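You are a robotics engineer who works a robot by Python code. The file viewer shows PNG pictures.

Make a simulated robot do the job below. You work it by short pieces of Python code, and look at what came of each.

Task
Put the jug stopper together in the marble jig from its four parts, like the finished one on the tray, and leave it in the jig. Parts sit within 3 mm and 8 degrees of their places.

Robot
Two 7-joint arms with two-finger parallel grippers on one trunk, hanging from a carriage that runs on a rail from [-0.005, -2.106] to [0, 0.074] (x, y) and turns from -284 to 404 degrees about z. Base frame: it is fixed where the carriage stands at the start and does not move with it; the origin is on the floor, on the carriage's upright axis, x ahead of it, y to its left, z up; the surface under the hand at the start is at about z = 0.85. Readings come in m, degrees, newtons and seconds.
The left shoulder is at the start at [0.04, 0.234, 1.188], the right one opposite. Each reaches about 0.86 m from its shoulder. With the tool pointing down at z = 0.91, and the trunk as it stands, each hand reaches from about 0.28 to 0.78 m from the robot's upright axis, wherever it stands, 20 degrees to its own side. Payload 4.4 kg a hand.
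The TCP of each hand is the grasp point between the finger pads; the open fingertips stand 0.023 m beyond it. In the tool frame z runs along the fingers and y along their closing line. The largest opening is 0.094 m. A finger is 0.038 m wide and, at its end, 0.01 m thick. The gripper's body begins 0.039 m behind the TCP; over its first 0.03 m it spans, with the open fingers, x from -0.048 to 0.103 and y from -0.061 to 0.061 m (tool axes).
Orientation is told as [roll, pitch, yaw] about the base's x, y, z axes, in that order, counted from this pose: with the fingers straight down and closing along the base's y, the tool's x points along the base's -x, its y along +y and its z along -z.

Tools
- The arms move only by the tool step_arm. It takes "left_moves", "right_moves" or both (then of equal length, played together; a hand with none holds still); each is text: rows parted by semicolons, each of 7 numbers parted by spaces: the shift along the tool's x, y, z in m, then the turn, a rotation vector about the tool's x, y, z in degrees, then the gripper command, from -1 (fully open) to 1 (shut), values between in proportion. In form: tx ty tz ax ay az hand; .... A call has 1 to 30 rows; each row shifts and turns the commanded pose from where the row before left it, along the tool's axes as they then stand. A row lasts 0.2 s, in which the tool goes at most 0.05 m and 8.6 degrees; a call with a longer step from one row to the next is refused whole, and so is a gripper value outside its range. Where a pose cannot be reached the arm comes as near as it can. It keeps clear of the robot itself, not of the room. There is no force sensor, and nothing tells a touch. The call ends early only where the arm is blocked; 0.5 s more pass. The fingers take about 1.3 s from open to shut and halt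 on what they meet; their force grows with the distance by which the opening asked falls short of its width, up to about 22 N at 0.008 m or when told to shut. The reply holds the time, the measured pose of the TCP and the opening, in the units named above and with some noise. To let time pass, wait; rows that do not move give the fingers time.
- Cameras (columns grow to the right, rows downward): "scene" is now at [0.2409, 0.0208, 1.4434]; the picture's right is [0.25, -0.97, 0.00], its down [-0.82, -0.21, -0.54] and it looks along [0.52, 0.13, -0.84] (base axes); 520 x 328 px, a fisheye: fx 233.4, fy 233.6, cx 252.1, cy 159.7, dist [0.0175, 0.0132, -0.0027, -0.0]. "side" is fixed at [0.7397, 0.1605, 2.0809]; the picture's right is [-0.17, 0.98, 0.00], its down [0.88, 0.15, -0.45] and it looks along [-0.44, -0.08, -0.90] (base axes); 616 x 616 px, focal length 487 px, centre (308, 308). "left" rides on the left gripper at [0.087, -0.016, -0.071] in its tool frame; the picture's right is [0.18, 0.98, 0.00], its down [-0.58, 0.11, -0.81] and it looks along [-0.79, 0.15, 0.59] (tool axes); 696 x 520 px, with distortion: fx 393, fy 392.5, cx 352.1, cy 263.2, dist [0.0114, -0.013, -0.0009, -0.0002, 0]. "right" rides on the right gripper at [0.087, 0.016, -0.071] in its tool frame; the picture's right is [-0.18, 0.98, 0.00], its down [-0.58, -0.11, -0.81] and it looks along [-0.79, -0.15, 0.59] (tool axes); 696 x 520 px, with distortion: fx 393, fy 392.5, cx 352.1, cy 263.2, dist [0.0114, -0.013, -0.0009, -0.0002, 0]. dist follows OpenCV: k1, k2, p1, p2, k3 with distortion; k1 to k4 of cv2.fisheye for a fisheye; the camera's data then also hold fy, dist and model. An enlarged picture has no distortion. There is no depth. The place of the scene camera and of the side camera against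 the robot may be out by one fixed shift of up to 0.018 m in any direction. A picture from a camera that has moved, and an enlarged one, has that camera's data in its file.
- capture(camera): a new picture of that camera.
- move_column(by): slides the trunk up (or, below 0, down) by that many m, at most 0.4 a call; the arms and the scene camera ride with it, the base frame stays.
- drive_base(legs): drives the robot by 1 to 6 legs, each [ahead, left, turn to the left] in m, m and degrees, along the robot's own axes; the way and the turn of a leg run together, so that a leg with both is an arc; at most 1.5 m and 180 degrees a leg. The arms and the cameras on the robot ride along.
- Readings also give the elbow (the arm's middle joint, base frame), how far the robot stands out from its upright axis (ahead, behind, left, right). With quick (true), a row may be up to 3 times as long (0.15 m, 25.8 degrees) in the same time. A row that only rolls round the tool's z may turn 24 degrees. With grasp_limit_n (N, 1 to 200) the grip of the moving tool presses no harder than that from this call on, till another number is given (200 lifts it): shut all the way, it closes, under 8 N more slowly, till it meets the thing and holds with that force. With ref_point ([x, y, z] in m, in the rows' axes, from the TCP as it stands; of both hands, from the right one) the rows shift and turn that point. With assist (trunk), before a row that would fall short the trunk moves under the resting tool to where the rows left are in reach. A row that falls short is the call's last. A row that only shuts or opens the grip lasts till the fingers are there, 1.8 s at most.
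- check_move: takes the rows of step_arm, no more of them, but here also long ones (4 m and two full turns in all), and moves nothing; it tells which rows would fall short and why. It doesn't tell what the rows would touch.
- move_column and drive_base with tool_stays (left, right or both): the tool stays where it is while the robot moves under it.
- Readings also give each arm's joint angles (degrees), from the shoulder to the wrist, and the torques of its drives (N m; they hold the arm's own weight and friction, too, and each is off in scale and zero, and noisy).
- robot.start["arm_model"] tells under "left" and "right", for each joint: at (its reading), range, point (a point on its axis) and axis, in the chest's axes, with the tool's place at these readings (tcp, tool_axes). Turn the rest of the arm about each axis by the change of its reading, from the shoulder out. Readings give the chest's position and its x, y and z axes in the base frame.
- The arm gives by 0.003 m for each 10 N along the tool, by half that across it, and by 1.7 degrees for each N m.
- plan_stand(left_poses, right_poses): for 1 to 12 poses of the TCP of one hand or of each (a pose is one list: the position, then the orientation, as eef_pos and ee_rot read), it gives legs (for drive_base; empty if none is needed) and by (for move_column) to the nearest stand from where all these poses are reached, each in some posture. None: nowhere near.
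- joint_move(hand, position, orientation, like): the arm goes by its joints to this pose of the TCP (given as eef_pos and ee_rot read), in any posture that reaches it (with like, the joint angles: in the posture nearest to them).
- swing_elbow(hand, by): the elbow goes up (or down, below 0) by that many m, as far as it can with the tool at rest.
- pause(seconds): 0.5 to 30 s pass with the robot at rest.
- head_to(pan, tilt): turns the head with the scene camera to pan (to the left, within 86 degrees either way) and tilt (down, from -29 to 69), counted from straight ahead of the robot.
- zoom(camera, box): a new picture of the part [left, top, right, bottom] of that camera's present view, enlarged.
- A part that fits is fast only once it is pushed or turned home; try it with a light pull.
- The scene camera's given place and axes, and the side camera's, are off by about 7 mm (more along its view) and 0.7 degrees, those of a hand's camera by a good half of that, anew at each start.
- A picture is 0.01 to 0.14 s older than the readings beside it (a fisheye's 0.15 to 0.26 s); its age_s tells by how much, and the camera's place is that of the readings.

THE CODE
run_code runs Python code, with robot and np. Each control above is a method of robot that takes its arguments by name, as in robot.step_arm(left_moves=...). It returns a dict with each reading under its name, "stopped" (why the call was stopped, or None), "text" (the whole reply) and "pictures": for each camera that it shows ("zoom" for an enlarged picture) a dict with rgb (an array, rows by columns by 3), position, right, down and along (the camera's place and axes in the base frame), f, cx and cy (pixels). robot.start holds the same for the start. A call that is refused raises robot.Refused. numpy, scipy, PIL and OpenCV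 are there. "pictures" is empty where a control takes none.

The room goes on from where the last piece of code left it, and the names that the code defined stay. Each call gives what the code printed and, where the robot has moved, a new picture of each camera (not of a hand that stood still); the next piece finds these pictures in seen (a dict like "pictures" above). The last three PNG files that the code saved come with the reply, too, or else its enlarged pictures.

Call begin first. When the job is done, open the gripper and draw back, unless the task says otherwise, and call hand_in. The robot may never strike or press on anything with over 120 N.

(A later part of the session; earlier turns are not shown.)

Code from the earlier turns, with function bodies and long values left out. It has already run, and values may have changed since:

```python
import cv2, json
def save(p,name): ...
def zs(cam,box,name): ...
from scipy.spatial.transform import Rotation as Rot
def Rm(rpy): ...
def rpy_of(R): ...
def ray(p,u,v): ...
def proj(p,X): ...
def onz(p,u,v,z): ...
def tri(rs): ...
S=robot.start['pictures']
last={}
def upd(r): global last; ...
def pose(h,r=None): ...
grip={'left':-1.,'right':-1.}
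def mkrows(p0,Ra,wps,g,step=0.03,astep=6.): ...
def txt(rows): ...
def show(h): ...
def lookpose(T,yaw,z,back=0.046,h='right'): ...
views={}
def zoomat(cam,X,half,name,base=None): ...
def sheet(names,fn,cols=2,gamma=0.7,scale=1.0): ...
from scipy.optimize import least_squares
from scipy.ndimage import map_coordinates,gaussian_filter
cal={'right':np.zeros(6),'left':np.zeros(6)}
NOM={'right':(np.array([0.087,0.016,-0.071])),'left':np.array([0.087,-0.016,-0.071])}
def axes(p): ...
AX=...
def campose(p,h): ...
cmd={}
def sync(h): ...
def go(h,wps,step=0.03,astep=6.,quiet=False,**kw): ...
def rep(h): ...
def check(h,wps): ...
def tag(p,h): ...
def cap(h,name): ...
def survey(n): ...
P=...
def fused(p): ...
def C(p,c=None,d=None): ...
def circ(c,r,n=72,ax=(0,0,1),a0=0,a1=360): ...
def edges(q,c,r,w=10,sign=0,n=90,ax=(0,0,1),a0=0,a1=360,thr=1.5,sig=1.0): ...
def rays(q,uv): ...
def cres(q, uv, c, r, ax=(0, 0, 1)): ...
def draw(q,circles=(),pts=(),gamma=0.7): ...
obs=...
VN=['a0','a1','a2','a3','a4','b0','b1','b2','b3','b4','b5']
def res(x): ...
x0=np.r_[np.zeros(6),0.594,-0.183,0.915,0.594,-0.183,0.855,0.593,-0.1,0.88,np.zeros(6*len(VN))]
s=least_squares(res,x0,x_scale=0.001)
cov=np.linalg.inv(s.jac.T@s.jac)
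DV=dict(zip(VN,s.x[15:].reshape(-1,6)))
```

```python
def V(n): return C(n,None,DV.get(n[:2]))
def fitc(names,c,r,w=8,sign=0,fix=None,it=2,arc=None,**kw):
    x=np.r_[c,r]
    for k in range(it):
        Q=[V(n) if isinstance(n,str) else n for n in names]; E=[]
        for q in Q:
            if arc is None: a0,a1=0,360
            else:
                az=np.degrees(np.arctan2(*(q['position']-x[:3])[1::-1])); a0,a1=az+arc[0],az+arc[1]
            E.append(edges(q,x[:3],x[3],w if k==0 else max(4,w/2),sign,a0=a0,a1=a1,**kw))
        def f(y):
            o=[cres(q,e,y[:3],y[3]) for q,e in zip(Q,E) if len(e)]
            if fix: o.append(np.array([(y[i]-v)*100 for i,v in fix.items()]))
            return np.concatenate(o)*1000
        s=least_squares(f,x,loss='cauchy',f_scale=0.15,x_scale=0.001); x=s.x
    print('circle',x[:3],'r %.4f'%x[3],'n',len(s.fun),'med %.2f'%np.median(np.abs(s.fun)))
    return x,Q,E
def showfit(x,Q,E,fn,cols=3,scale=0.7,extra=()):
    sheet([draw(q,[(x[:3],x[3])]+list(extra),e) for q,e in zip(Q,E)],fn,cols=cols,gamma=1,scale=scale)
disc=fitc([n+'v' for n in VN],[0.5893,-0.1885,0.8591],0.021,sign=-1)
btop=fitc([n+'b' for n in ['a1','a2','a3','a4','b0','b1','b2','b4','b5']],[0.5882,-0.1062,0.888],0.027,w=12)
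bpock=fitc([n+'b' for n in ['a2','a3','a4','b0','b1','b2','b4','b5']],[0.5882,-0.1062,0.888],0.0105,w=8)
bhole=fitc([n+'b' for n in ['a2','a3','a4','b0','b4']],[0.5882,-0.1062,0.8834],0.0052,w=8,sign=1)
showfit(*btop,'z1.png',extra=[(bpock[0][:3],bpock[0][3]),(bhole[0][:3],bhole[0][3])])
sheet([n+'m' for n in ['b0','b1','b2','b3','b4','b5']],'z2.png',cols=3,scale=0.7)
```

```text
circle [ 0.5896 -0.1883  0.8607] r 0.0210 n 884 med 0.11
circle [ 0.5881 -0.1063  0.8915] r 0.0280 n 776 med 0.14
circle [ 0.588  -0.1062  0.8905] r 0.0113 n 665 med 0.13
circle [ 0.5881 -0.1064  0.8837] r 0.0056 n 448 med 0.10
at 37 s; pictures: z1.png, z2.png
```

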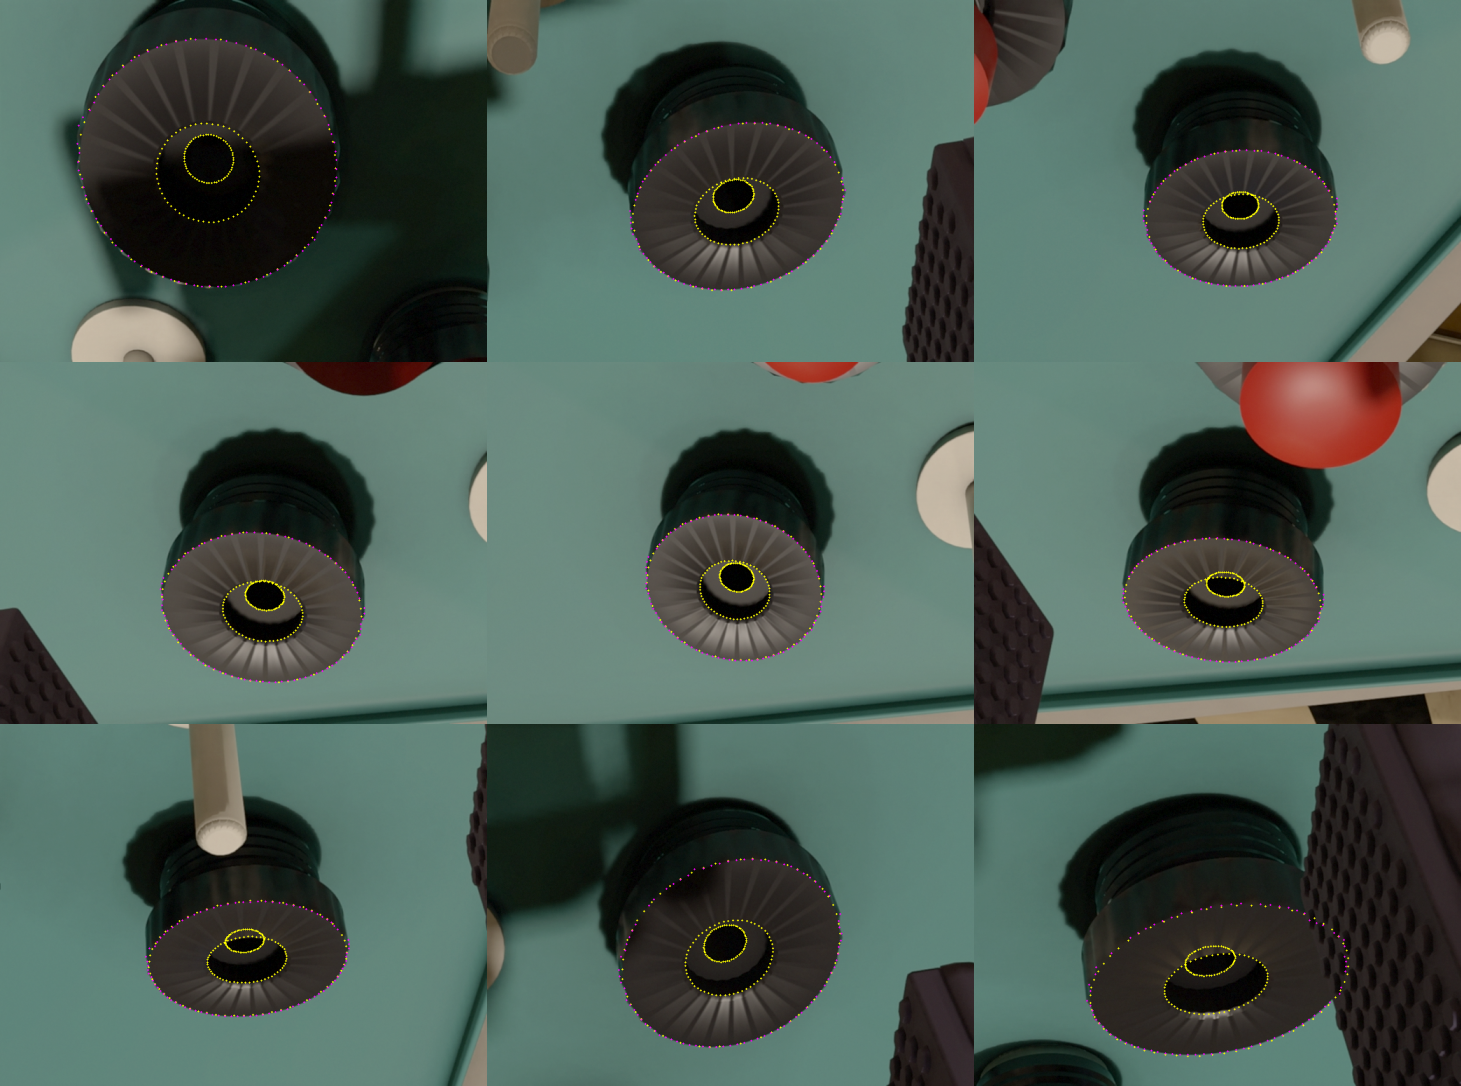

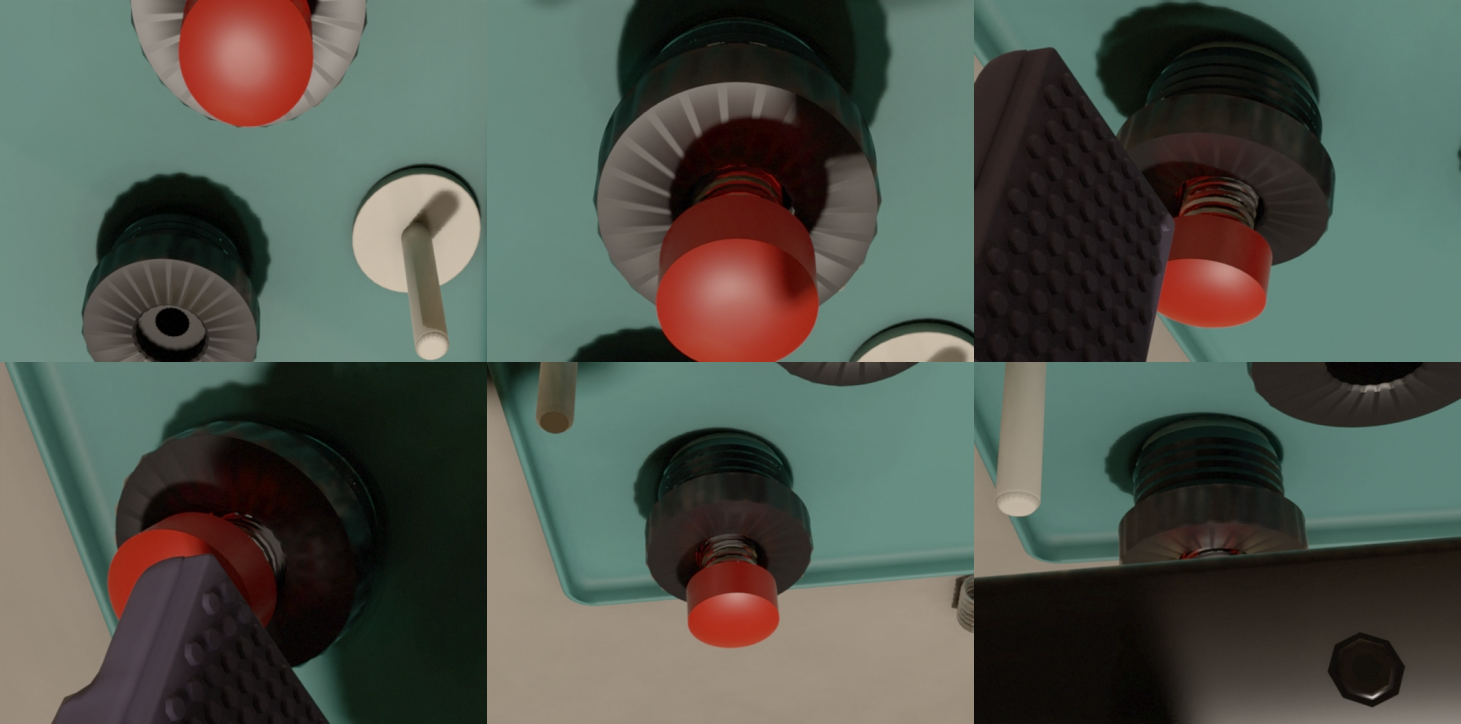

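```python
print(tri([ray(V('a0m'),219/.7,270/.7),ray(V('a1m'),(719-487)/.7,303/.7),ray(V('a2m'),(1188-974)/.7,265/.7),ray(V('a3m'),236/.7,(632-362)/.7),ray(V('b4m'),(733-487)/.7,(620-362)/.7)]))
mb=fitc([n+'m' for n in ['a0','a1','a2','a3','b1','b2','b4']],[0.679,-0.152,0.923],0.015,w=14,it=3)
mt=fitc([n+'m' for n in ['a0','a1','a2','a3','b1','b2','b4']],[mb[0][0],mb[0][1],0.8955],0.028,w=10,it=3)
ml=fitc([n+'m' for n in ['a0','a1','a2','a3','b1','b2','b4']],[mb[0][0],mb[0][1],mb[0][2]-0.013],mb[0][3],w=12,it=3,arc=(-70,70),fix={0:mb[0][0],1:mb[0][1],3:mb[0][3]})
showfit(*mb,'z1.png',extra=[(mt[0][:3],mt[0][3]),(ml[0][:3],ml[0][3])])
J=[0.587,0.295]
print(check('right',[(np.array([0.50,-0.1,1.02]),Rm([0,0,0])),(np.array([0.56,0.10,1.02]),Rm([0,0,60])),lookpose(J,90,1.0)]))
for y in [30,90,150]: print(y,check('right',[lookpose(J,y,0.99)]))
```

```text
(array([ 0.6791, -0.1524,  0.9227]), [0.00017355496477516958, 0.00018596490140125924, 6.49516079776769e-06, 0.00030600867816084023, 0.00010846920702695224])
circle [ 0.6786 -0.1523  0.9235] r 0.0149 n 589 med 0.10
circle [ 0.6787 -0.1523  0.8964] r 0.0280 n 462 med 0.13
circle [ 0.6786 -0.1523  0.9104] r 0.0149 n 596 med 0.15
every row is in reach
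30 every row is in reach
90 every row is in reach
150 every row is in reach
at 37 s; pictures: scene, side, z1.png
```

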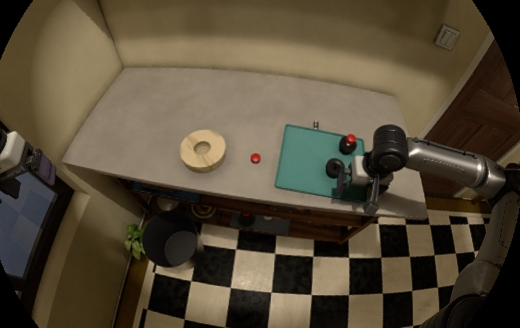

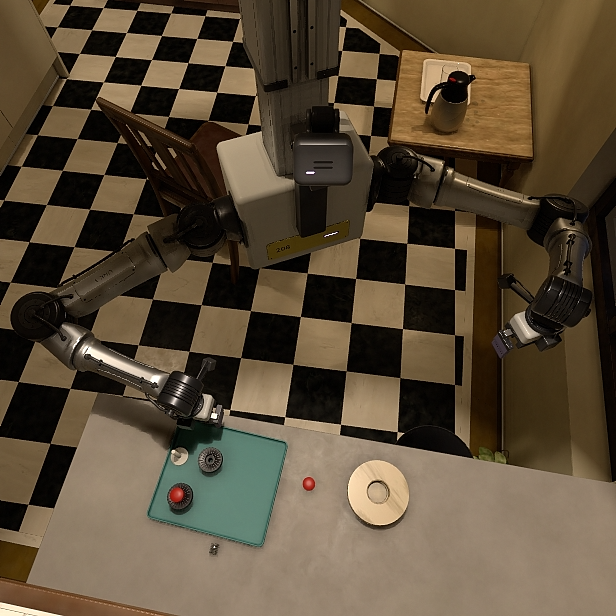

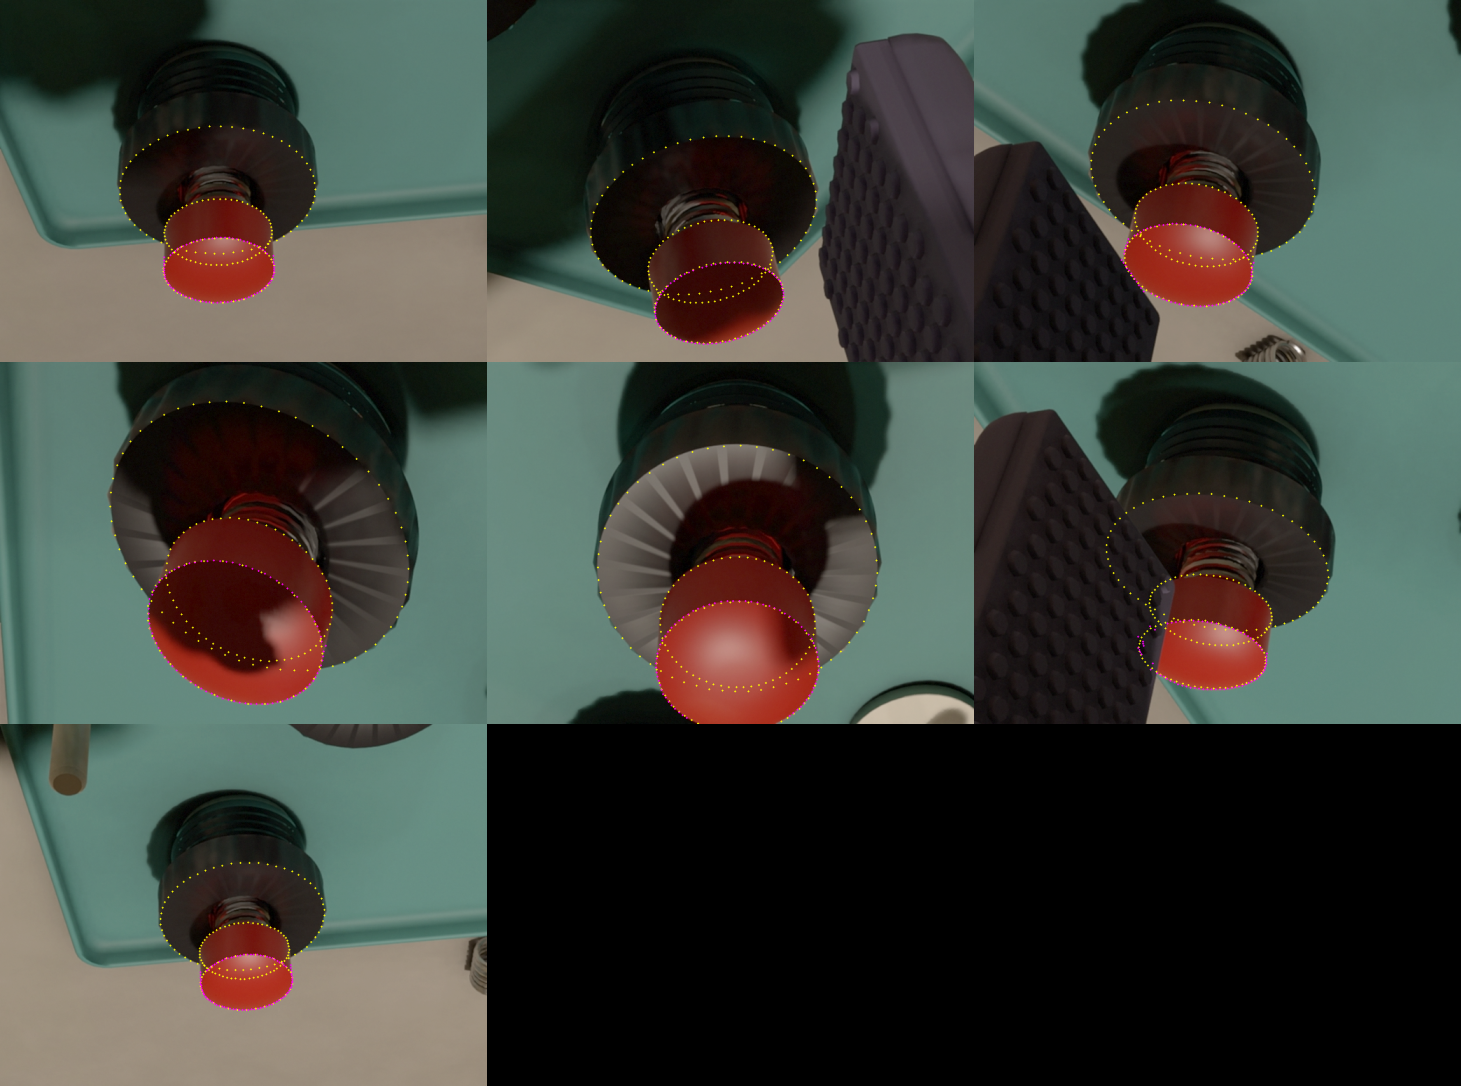

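```python
def zoomat(cam,X,half,name,base=None):
    if base is None: base=robot.capture(camera=cam)['pictures'][cam]
    if cam in('left','right'): base=C(tag(dict(base),cam))
    u,v=proj(base,np.array(X))[0]
    H,W=base['rgb'].shape[:2]
    hw=half*W/H if cam in('left','right') else half
    u=min(max(u,hw),W-hw); v=min(max(v,half),H-half)
    p=dict(robot.zoom(camera=cam,box=[int(round(u-hw)),int(round(v-half)),int(round(u+hw)),int(round(v+half))])['pictures']['zoom'])
    if cam in('left','right'): tag(p,cam)
    views[name]=p; return p
Bt=np.array([0.592,0.136,0.865])
go('right',[(np.array([0.50,-0.13,1.02]),Rm([0,0,0])),lookpose(Bt,30,0.97,back=0.04)]); upd(robot.pause(seconds=0.5))
b=cap('right','c0'); zoomat('right',Bt,55,'c0k',b)
go('right',[lookpose(Bt,130,0.97,back=0.04)]); upd(robot.pause(seconds=0.5))
b=cap('right','c1'); zoomat('right',Bt,55,'c1k',b)
for n,y in [('c2',150),('c3',90),('c4',20)]:
    go('right',[lookpose(J,y,0.99,back=0.02)]); upd(robot.pause(seconds=0.5))
    b=cap('right',n); zoomat('right',[J[0],J[1],0.88],90,n+'j',b)
sheet(['c0k','c1k'],'z1.png')
sheet(['c2j','c3j','c4j','c3'],'z2.png')
```

```text
right cmd [0.5534 0.1229 0.97  ] [ 0.  0. 30.] w 0.094 q [77.9, 36.9, -81.7, 97.6, 80.7, -92.1, 59.2] chest 1.186
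   read-cmd [ 1.  -2.2 -0.7] [0.17 0.1  0.1 ]  cam-cmd [ 0.3 -2.4 -1. ] [0.15 0.09 0.04]
right cmd [0.6116 0.1002 0.97  ] [  0.   0. 130.] w 0.094 q [80.9, 38.5, -85.1, 88.6, 82.8, -88.8, -50.7] chest 1.1877
   read-cmd [ 1.4  1.3 -0.9] [ 0.12 -0.29  0.1 ]  cam-cmd [ 0.4  0.4 -1.9] [ 0.25 -0.15  0.07]
right cmd [0.6003 0.2781 0.99  ] [  0.   0. 150.] w 0.094 q [84.1, 9.4, -84.8, 55.3, 82.5, -90.3, -74.5] chest 1.1886
   read-cmd [3.4 0.6 0.5] [-0.15 -0.26 -0.3 ]  cam-cmd [ 2.7  0.3 -1.9] [-0.22 -0.35 -0.45]
right cmd [0.579 0.275 0.99 ] [ 0.  0. 90.] w 0.094 q [82.4, 11.5, -83.2, 62.6, 80.8, -91.1, -9.8] chest 1.1939
   read-cmd [ 2.2  0.6 -2. ] [ 0.2 -0.2 -0.1]  cam-cmd [ 1.2  0.2 -1.2] [ 0.11 -0.17 -0.08]
right cmd [0.5655 0.2957 0.99  ] [ 0.  0. 20.] w 0.094 q [80.6, 7.7, -79.3, 59.6, 77.2, -93.5, 60.5] chest 1.1954
   read-cmd [2.6 0.5 0.7] [-0.22  0.03 -0.3 ]  cam-cmd [ 2.7  0.5 -1.5] [-0.31  0.07 -0.37]
at 53 s; pictures: scene, right, side, z1.png, z2.png
```

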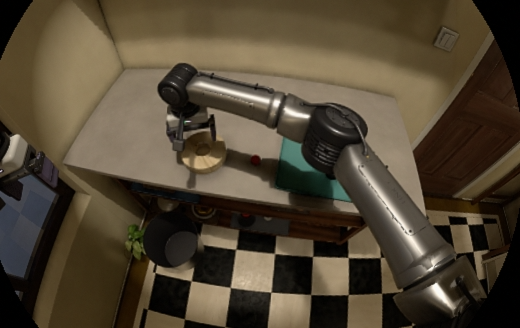

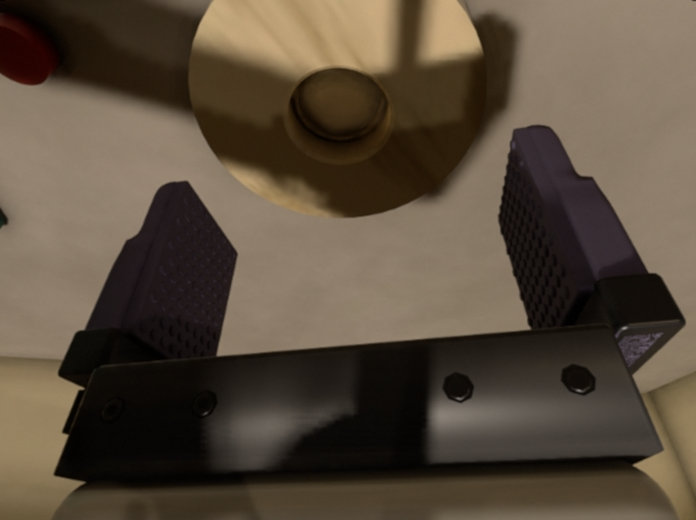

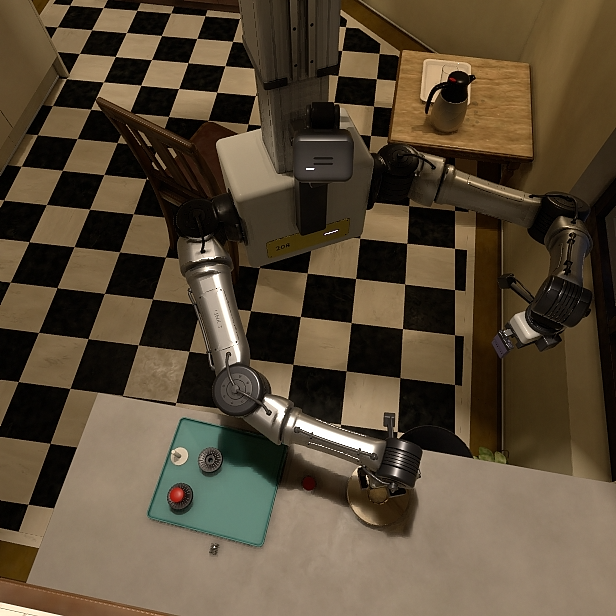

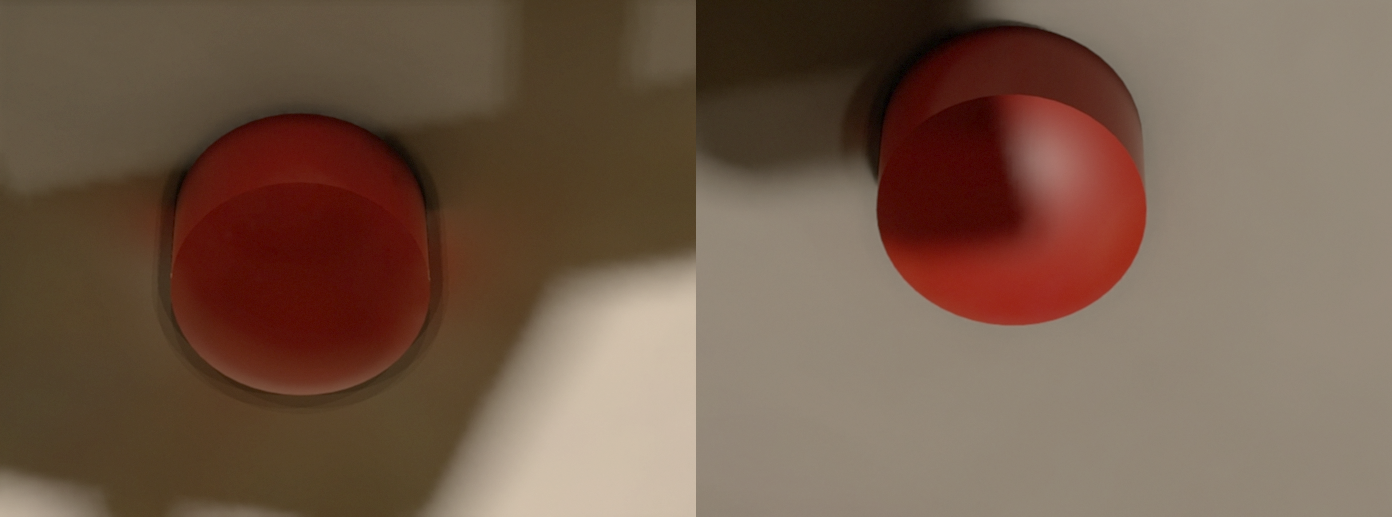

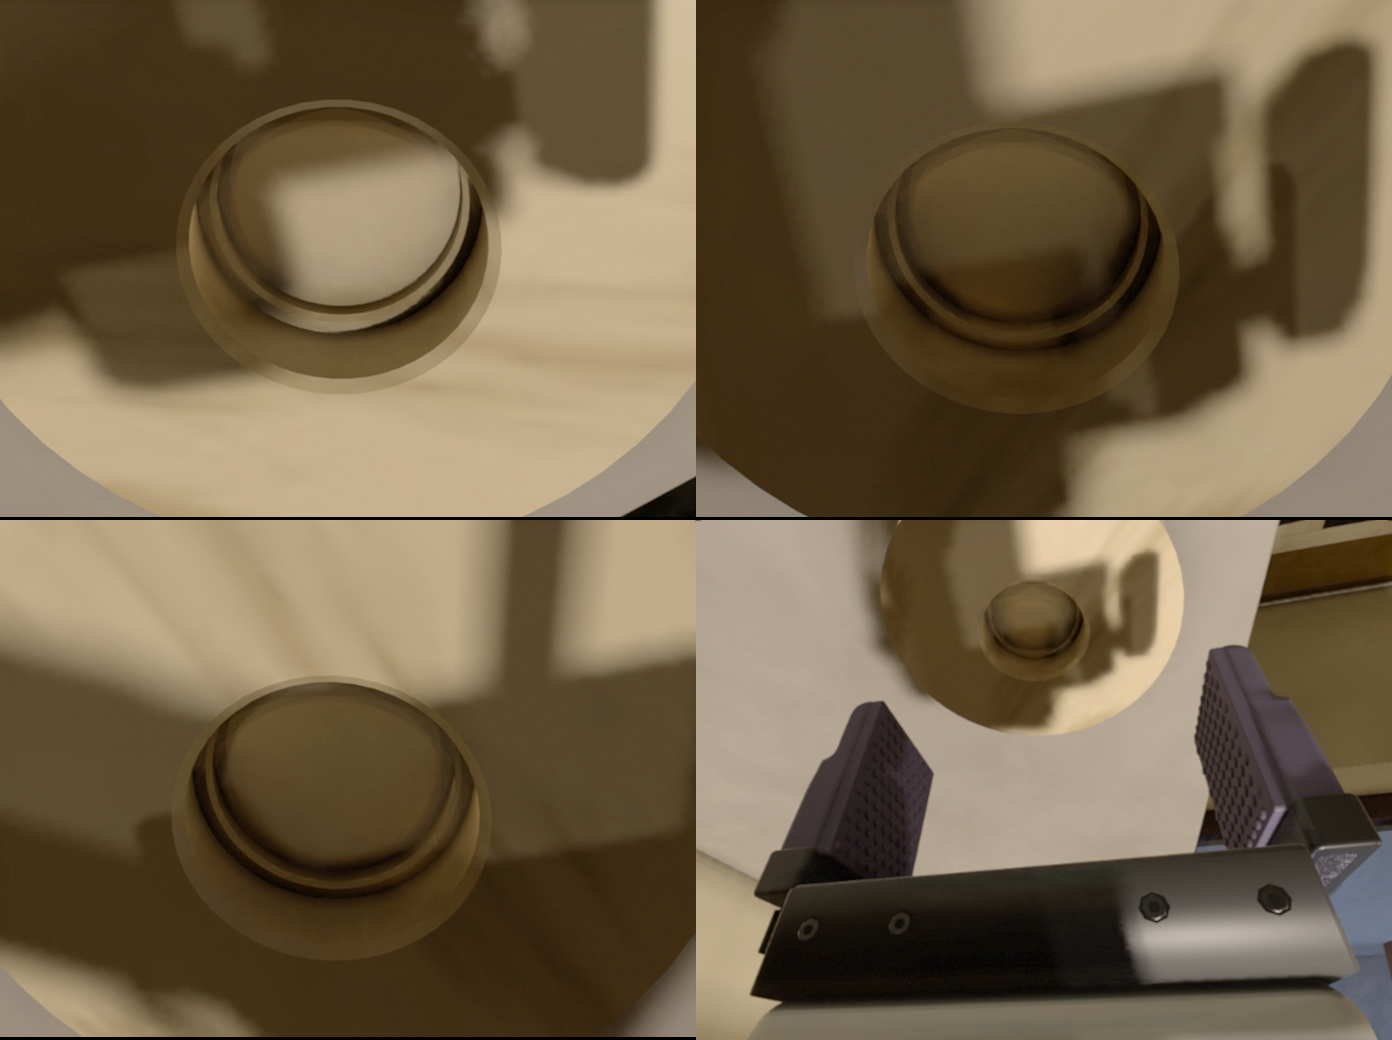

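```python
def c3(names,pts):
    X,e=tri([ray(V(n),*p) for n,p in zip(names,pts)]); print(X,np.round(e,4)); return X
X=c3(['c0k','c1k'],[(300,287),(1011-696,208)])
kt=fitc(['c0k','c1k'],X,0.0149,w=14,it=3)
kb=fitc(['c0k','c1k'],X-[0,0,0.013],0.0149,w=14,it=3,arc=(-70,70),fix={0:kt[0][0],1:kt[0][1],3:0.0149})
N=['c2j','c3j','c4j']
X=c3(N,[(338,243),(1017-696,265),(331,815-520)])
print([np.linalg.norm(onz(V('c2j'),u,246,X[2])-X) for u in (177,190,490,502)])
jo=fitc(N,X,0.0275,w=8,it=3,thr=0.5)
ji=fitc(N,X-[0,0,0.001],0.0255,w=6,it=3,thr=0.5)
jr=fitc(['c2','c3','c4'],jo[0][:3],0.075,w=10,it=3,arc=(100,260))
showfit(*jo,'z1.png',cols=2,scale=1,extra=[(ji[0][:3],ji[0][3])])
showfit(*jr,'z2.png',cols=2,scale=1)
for n,P in zip(N,[[(340,305),(340,314),(340,333)],[(1025-696,322),(1025-696,333),(1025-696,347)],[(335,870-520),(335,880-520),(335,895-520)]]):
    q=V(n)
    for p in P:
        o,d=ray(q,*p); zs_=np.arange(0.86,0.885,0.004); print(n,p,[round(float(np.linalg.norm((o+d*(z-o[2])/d[2]-jo[0][:3])[:2])),4) for z in zs_])
```

```text
[0.5983 0.1326 0.864 ] [0.0001 0.0001]
circle [0.5983 0.1325 0.8654] r 0.0149 n 169 med 0.03
circle [0.5982 0.1325 0.8527] r 0.0149 n 171 med 0.03
[0.5918 0.293  0.8836] [0.0003 0.0005 0.0003]
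[np.float64(0.02764847069500026), np.float64(0.025425187027678996), np.float64(0.025923208686946937), np.float64(0.0279784606649162)]
circle [0.5919 0.2928 0.885 ] r 0.0270 n 137 med 0.17
circle [0.5916 0.2933 0.882 ] r 0.0251 n 142 med 0.26
circle [0.5919 0.293  0.8889] r 0.0702 n 234 med 0.13
c2j (340, 305) [0.0284, 0.0256, 0.0229, 0.0201, 0.0174, 0.0146, 0.0118]
c2j (340, 314) [0.0305, 0.0277, 0.0249, 0.0221, 0.0193, 0.0165, 0.0137]
c2j (340, 333) [0.0351, 0.0322, 0.0293, 0.0264, 0.0235, 0.0206, 0.0177]
c3j (329, 322) [0.0281, 0.0253, 0.0225, 0.0197, 0.0169, 0.0141, 0.0113]
c3j (329, 333) [0.0307, 0.0278, 0.025, 0.0221, 0.0193, 0.0164, 0.0136]
c3j (329, 347) [0.0341, 0.0311, 0.0282, 0.0253, 0.0224, 0.0195, 0.0165]
c4j (335, 350) [0.0284, 0.0255, 0.0227, 0.0198, 0.017, 0.0141, 0.0113]
c4j (335, 360) [0.0308, 0.0279, 0.025, 0.0221, 0.0192, 0.0163, 0.0134]
c4j (335, 375) [0.0345, 0.0315, 0.0286, 0.0256, 0.0226, 0.0196, 0.0167]
at 53 s; pictures: z1.png, z2.png
```

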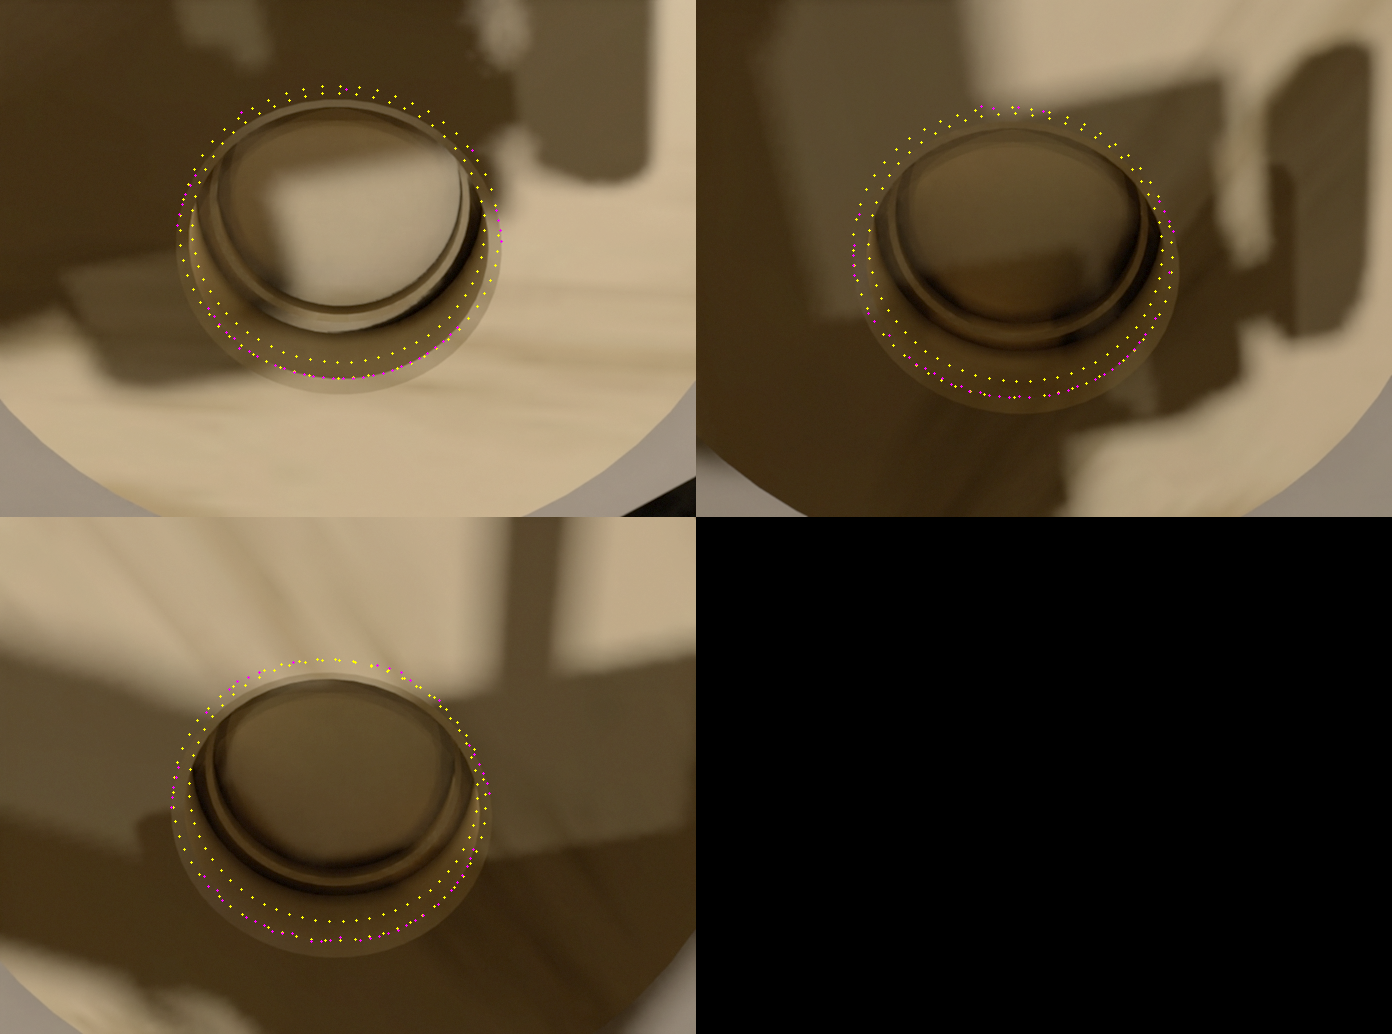

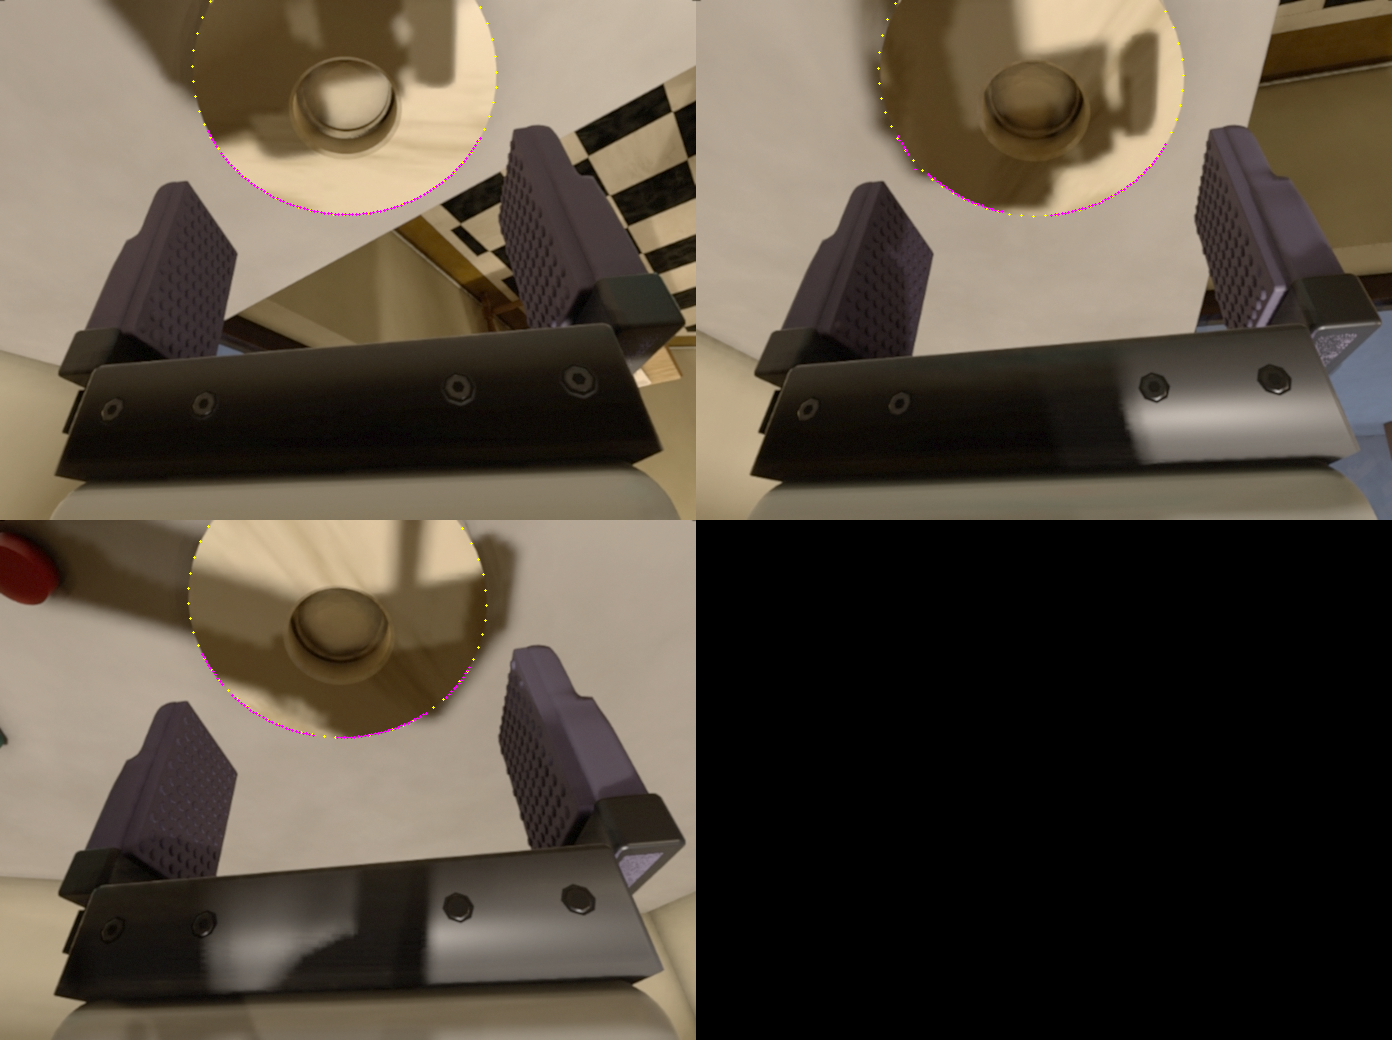

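```python
Jc=jr[0][:3].copy()
jo=fitc(N,Jc,0.027,w=5,it=2,thr=0.4)
ji=fitc(N,Jc-[0,0,0.002],0.025,w=5,it=2,thr=0.4)
js=fitc(N,[Jc[0],Jc[1],0.8725],0.025,w=6,it=2,thr=0.4,arc=(100,260),fix={0:Jc[0],1:Jc[1],3:ji[0][3]})
js2=fitc(N,[Jc[0],Jc[1],js[0][2]],0.022,w=4,it=2,thr=0.4,arc=(100,260),fix={0:Jc[0],1:Jc[1],2:js[0][2]})
js3=fitc(N,[Jc[0],Jc[1],0.869],js2[0][3],w=4,it=2,thr=0.4,arc=(100,260),fix={0:Jc[0],1:Jc[1],3:js2[0][3]})
sheet([draw(V(n),[(k[0][:3],k[0][3]) for k in (jo,ji,js,js2,js3)]) for n in N[:2]],'z1.png',gamma=1)
def locate(items,c0,it=3,w=8,ax=(0,0,1),fixz=None,verbose=False):
    # items: (view, dz, r, arc or None, sign, thr)
    c=np.array(c0,float); ax=np.array(ax,float)
    for k in range(it):
        E=[]
        for q,dz,r,arc,sign,thr in items:
            if arc is None: a0,a1=0,360
            else:
                az=np.degrees(np.arctan2(*(q['position']-c)[1::-1])); a0,a1=az+arc[0],az+arc[1]
            E.append(edges(q,c+ax*dz,r,max(3,w/(k+1)),sign,n=120,ax=ax,a0=a0,a1=a1,thr=thr))
        def f(y):
            o=[cres(i[0],e,y+ax*i[1],i[2],ax) for i,e in zip(items,E) if len(e)]
            if fixz is not None: o.append([(y[2]-fixz)*100])
            return np.concatenate(o)*1000
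        s=least_squares(f,c,loss='cauchy',f_scale=0.1,x_scale=0.001); c=s.x
    if verbose: print('  locate',c,'n',len(s.fun),'med %.2f'%np.median(np.abs(s.fun)))
    return c,E
def truepos():
    q=C(cap('right','tmp'))
    c,E=locate([(q,0,0.0702,(70,290),0,1.5),(q,0,jo[0][3],None,0,0.5)],Jc,w=6)
    return q['T'][0]-(c-Jc),q['T'][0]
t0,f0=truepos(); c0=cmd['right'][0].copy(); print(t0,f0)
Rk=cmd['right'][1]
for d in [(0,0,0),(1,0,0),(2,0,0),(2,1,0),(2,2,0),(0,2,0),(0,0,0),(0,0,-5),(0,0,-10),(0,0,-15),(0,0,0),(0,0,0)]:
    go('right',[(c0+np.array(d)/1000,Rk)],quiet=True); upd(robot.pause(seconds=0.5))
    t,f=truepos(); print(d,'true',((t-t0)*1000).round(2),'fused',((f-f0)*1000).round(2),last['chest position'][2])
```

```text
circle [0.5918 0.293  0.8893] r 0.0272 n 235 med 0.11
circle [0.5918 0.2931 0.8872] r 0.0251 n 254 med 0.14
circle [0.5919 0.293  0.8733] r 0.0253 n 241 med 0.15
circle [0.5919 0.293  0.8733] r 0.0212 n 212 med 0.09
circle [0.5919 0.293  0.8704] r 0.0212 n 192 med 0.09
[0.5675 0.2958 0.9902] [0.5678 0.2959 0.9903]
(0, 0, 0) true [ 0.04 -0.07  0.1 ] fused [ 0.15 -0.08  0.11] 1.1954
(1, 0, 0) true [ 0.06 -0.    0.1 ] fused [ 0.05 -0.08  0.05] 1.1954
(2, 0, 0) true [ 1.63  0.28 -0.16] fused [ 1.52  0.28 -1.5 ] 1.1954
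(2, 1, 0) true [ 1.7   0.29 -0.13] fused [ 1.51  0.28 -1.56] 1.1954
(2, 2, 0) true [ 2.24  1.35 -0.15] fused [ 2.6   2.06 -0.59] 1.1954
(0, 2, 0) true [ 0.18  1.18 -0.3 ] fused [ 0.39  2.36 -0.95] 1.1954
(0, 0, 0) true [-0.37 -0.22  0.01] fused [-0.28  0.22 -0.47] 1.1954
(0, 0, -5) true [-0.38 -0.53 -4.74] fused [-0.08 -0.33 -6.26] 1.1954
(0, 0, -10) true [-0.63 -0.57 -8.53] fused [ -0.18  -0.52 -10.09] 1.1954
(0, 0, -15) true [  0.15  -0.31 -13.53] fused [  1.16   0.62 -14.72] 1.1954
(0, 0, 0) true [ 0.3  -0.41 -0.11] fused [ 0.17  0.27 -1.43] 1.1951
(0, 0, 0) true [-0.03 -0.28 -0.03] fused [ 0.12  0.38 -1.38] 1.1951
at 64 s; pictures: scene, side, z1.png
```

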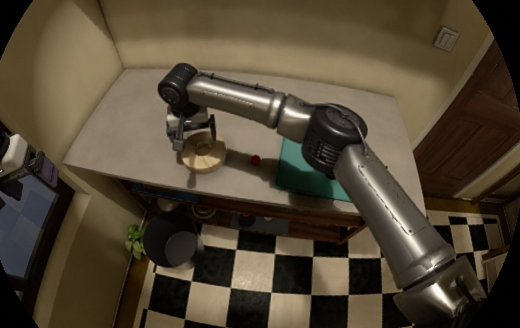

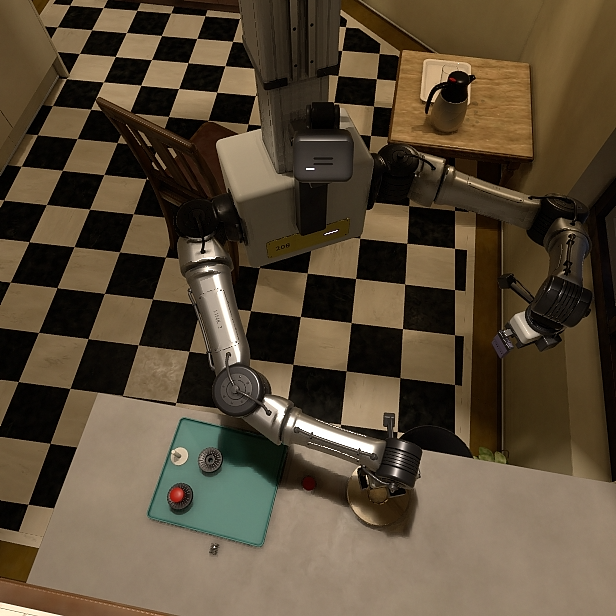

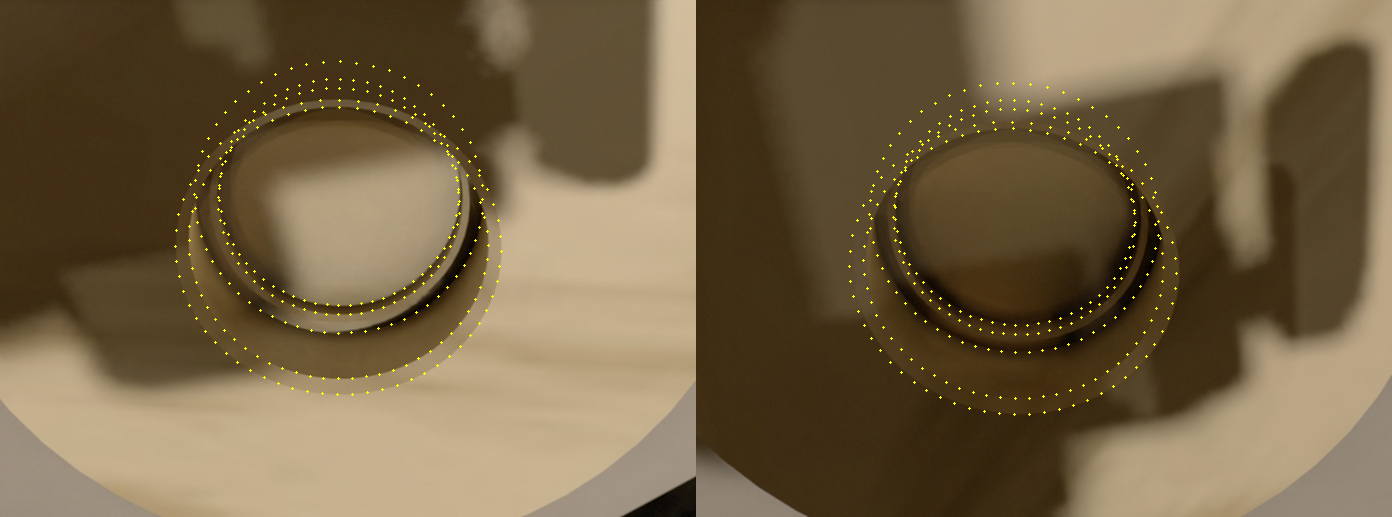

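```python
def gw(w): return float(np.clip(1-2*w/0.094,-1,1))
def setgrip(h,g,**kw):
    grip[h]=g
    r=upd(robot.step_arm(**{h+'_moves':'0 0 0 0 0 0 %.4f'%g},**kw)); upd(robot.pause(seconds=0.6)); print('width',last[h+'_width'],r['stopped']); return r
def settle(t=0.5): upd(robot.pause(seconds=t))
def nudge(h,d,**kw):
    go(h,[(cmd[h][0]+np.array(d),cmd[h][1])],quiet=True,**kw); settle()
Vc=disc[0][:3].copy()
grip['right']=gw(0.045)
go('right',[(np.array([0.57,0.1,1.02]),Rm([0,0,10])),(np.array([0.585,-0.18,1.0]),Rm([0,0,0])),(np.array([Vc[0],Vc[1],0.955]),Rm([0,0,0]))]); settle()
def seevalve(c0,name='v',half=70):
    q=C(zoomat('right',c0,half,name))
    c,E=locate([(q,0,0.021,None,-1,1.0)],c0,w=30,it=5,verbose=True)
    t,R=q['T']; print('  in tool (mm)',(R.T@(c-t)*1000).round(2),' base rel',((c-t)*1000).round(2))
    return c,q,E
c,q,E=seevalve(Vc)
sheet([draw(q,[(c,0.021)],E[0])],'z1.png',cols=1,gamma=1)
```

```text
right cmd [ 0.5896 -0.1883  0.955 ] [0. 0. 0.] w 0.0452 q [62.9, 79.6, -71.7, 111.3, 82.6, -83.8, 61.0] chest 1.1913
   read-cmd [2.7 0.5 0.7] [ 0.1 -0.  -0.2]  cam-cmd [ 2.  -0.3  0.9] [ 0.12  0.04 -0.22]
  locate [ 0.5888 -0.1883  0.8606] n 109 med 0.02
  in tool (mm) [ 2.94 -0.65 95.83]  base rel [ -2.85  -0.46 -95.83]
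at 69 s; pictures: scene, right, side, z1.png
```

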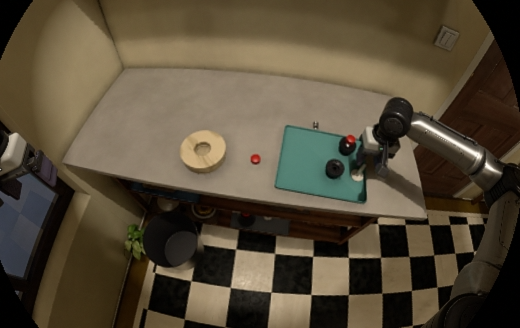

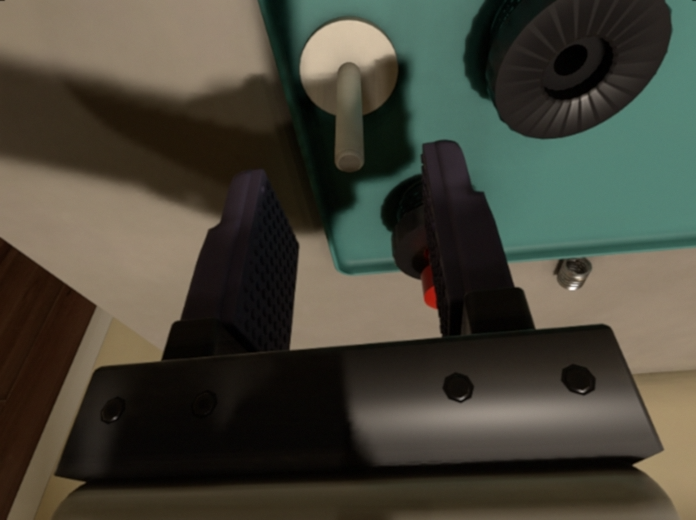

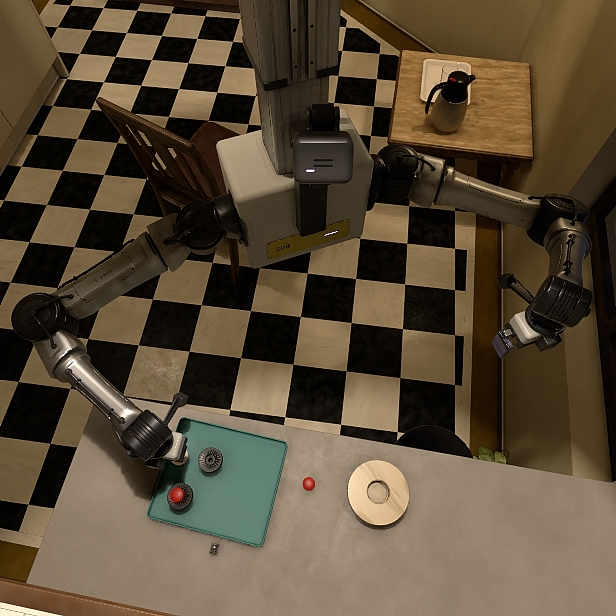

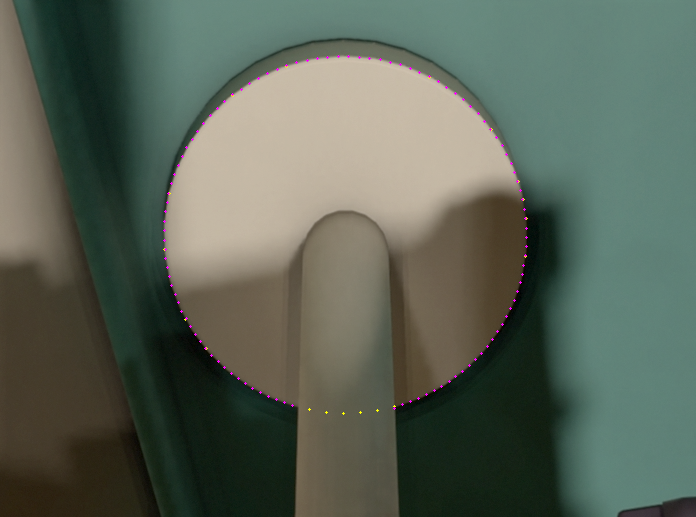

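```python
nudge('right',[-0.0028,-0.0005,-0.039],step=0.012)
c,q,E=seevalve(Vc,half=85)
d=(c-q['T'][0]); 
if np.hypot(*d[:2])>0.0008:
    nudge('right',[d[0],d[1],0]); c,q,E=seevalve(Vc,half=85)
setgrip('right',gw(0.02))
setgrip('right',1.0,grasp_limit_n=15); settle()
c,q,E=seevalve(Vc,half=85)
sheet([draw(q,[(c,0.021)],E[0])],'z1.png',cols=1,gamma=1)
```

```text
locate [ 0.5898 -0.1881  0.8605] n 107 med 0.03
  in tool (mm) [ 0.88 -0.17 54.2 ]  base rel [ -0.85  -0.03 -54.2 ]
  locate [ 0.5891 -0.1881  0.8601] n 109 med 0.03
  in tool (mm) [-0.26 -0.93 54.19]  base rel [  0.3   -0.86 -54.19]
width 0.0202 None
width 0.0091 None
  locate [ 0.5891 -0.1873  0.8601] n 90 med 0.03
  in tool (mm) [-0.27 -0.12 54.19]  base rel [  0.31  -0.05 -54.19]
at 76 s; pictures: scene, right, side, z1.png
```

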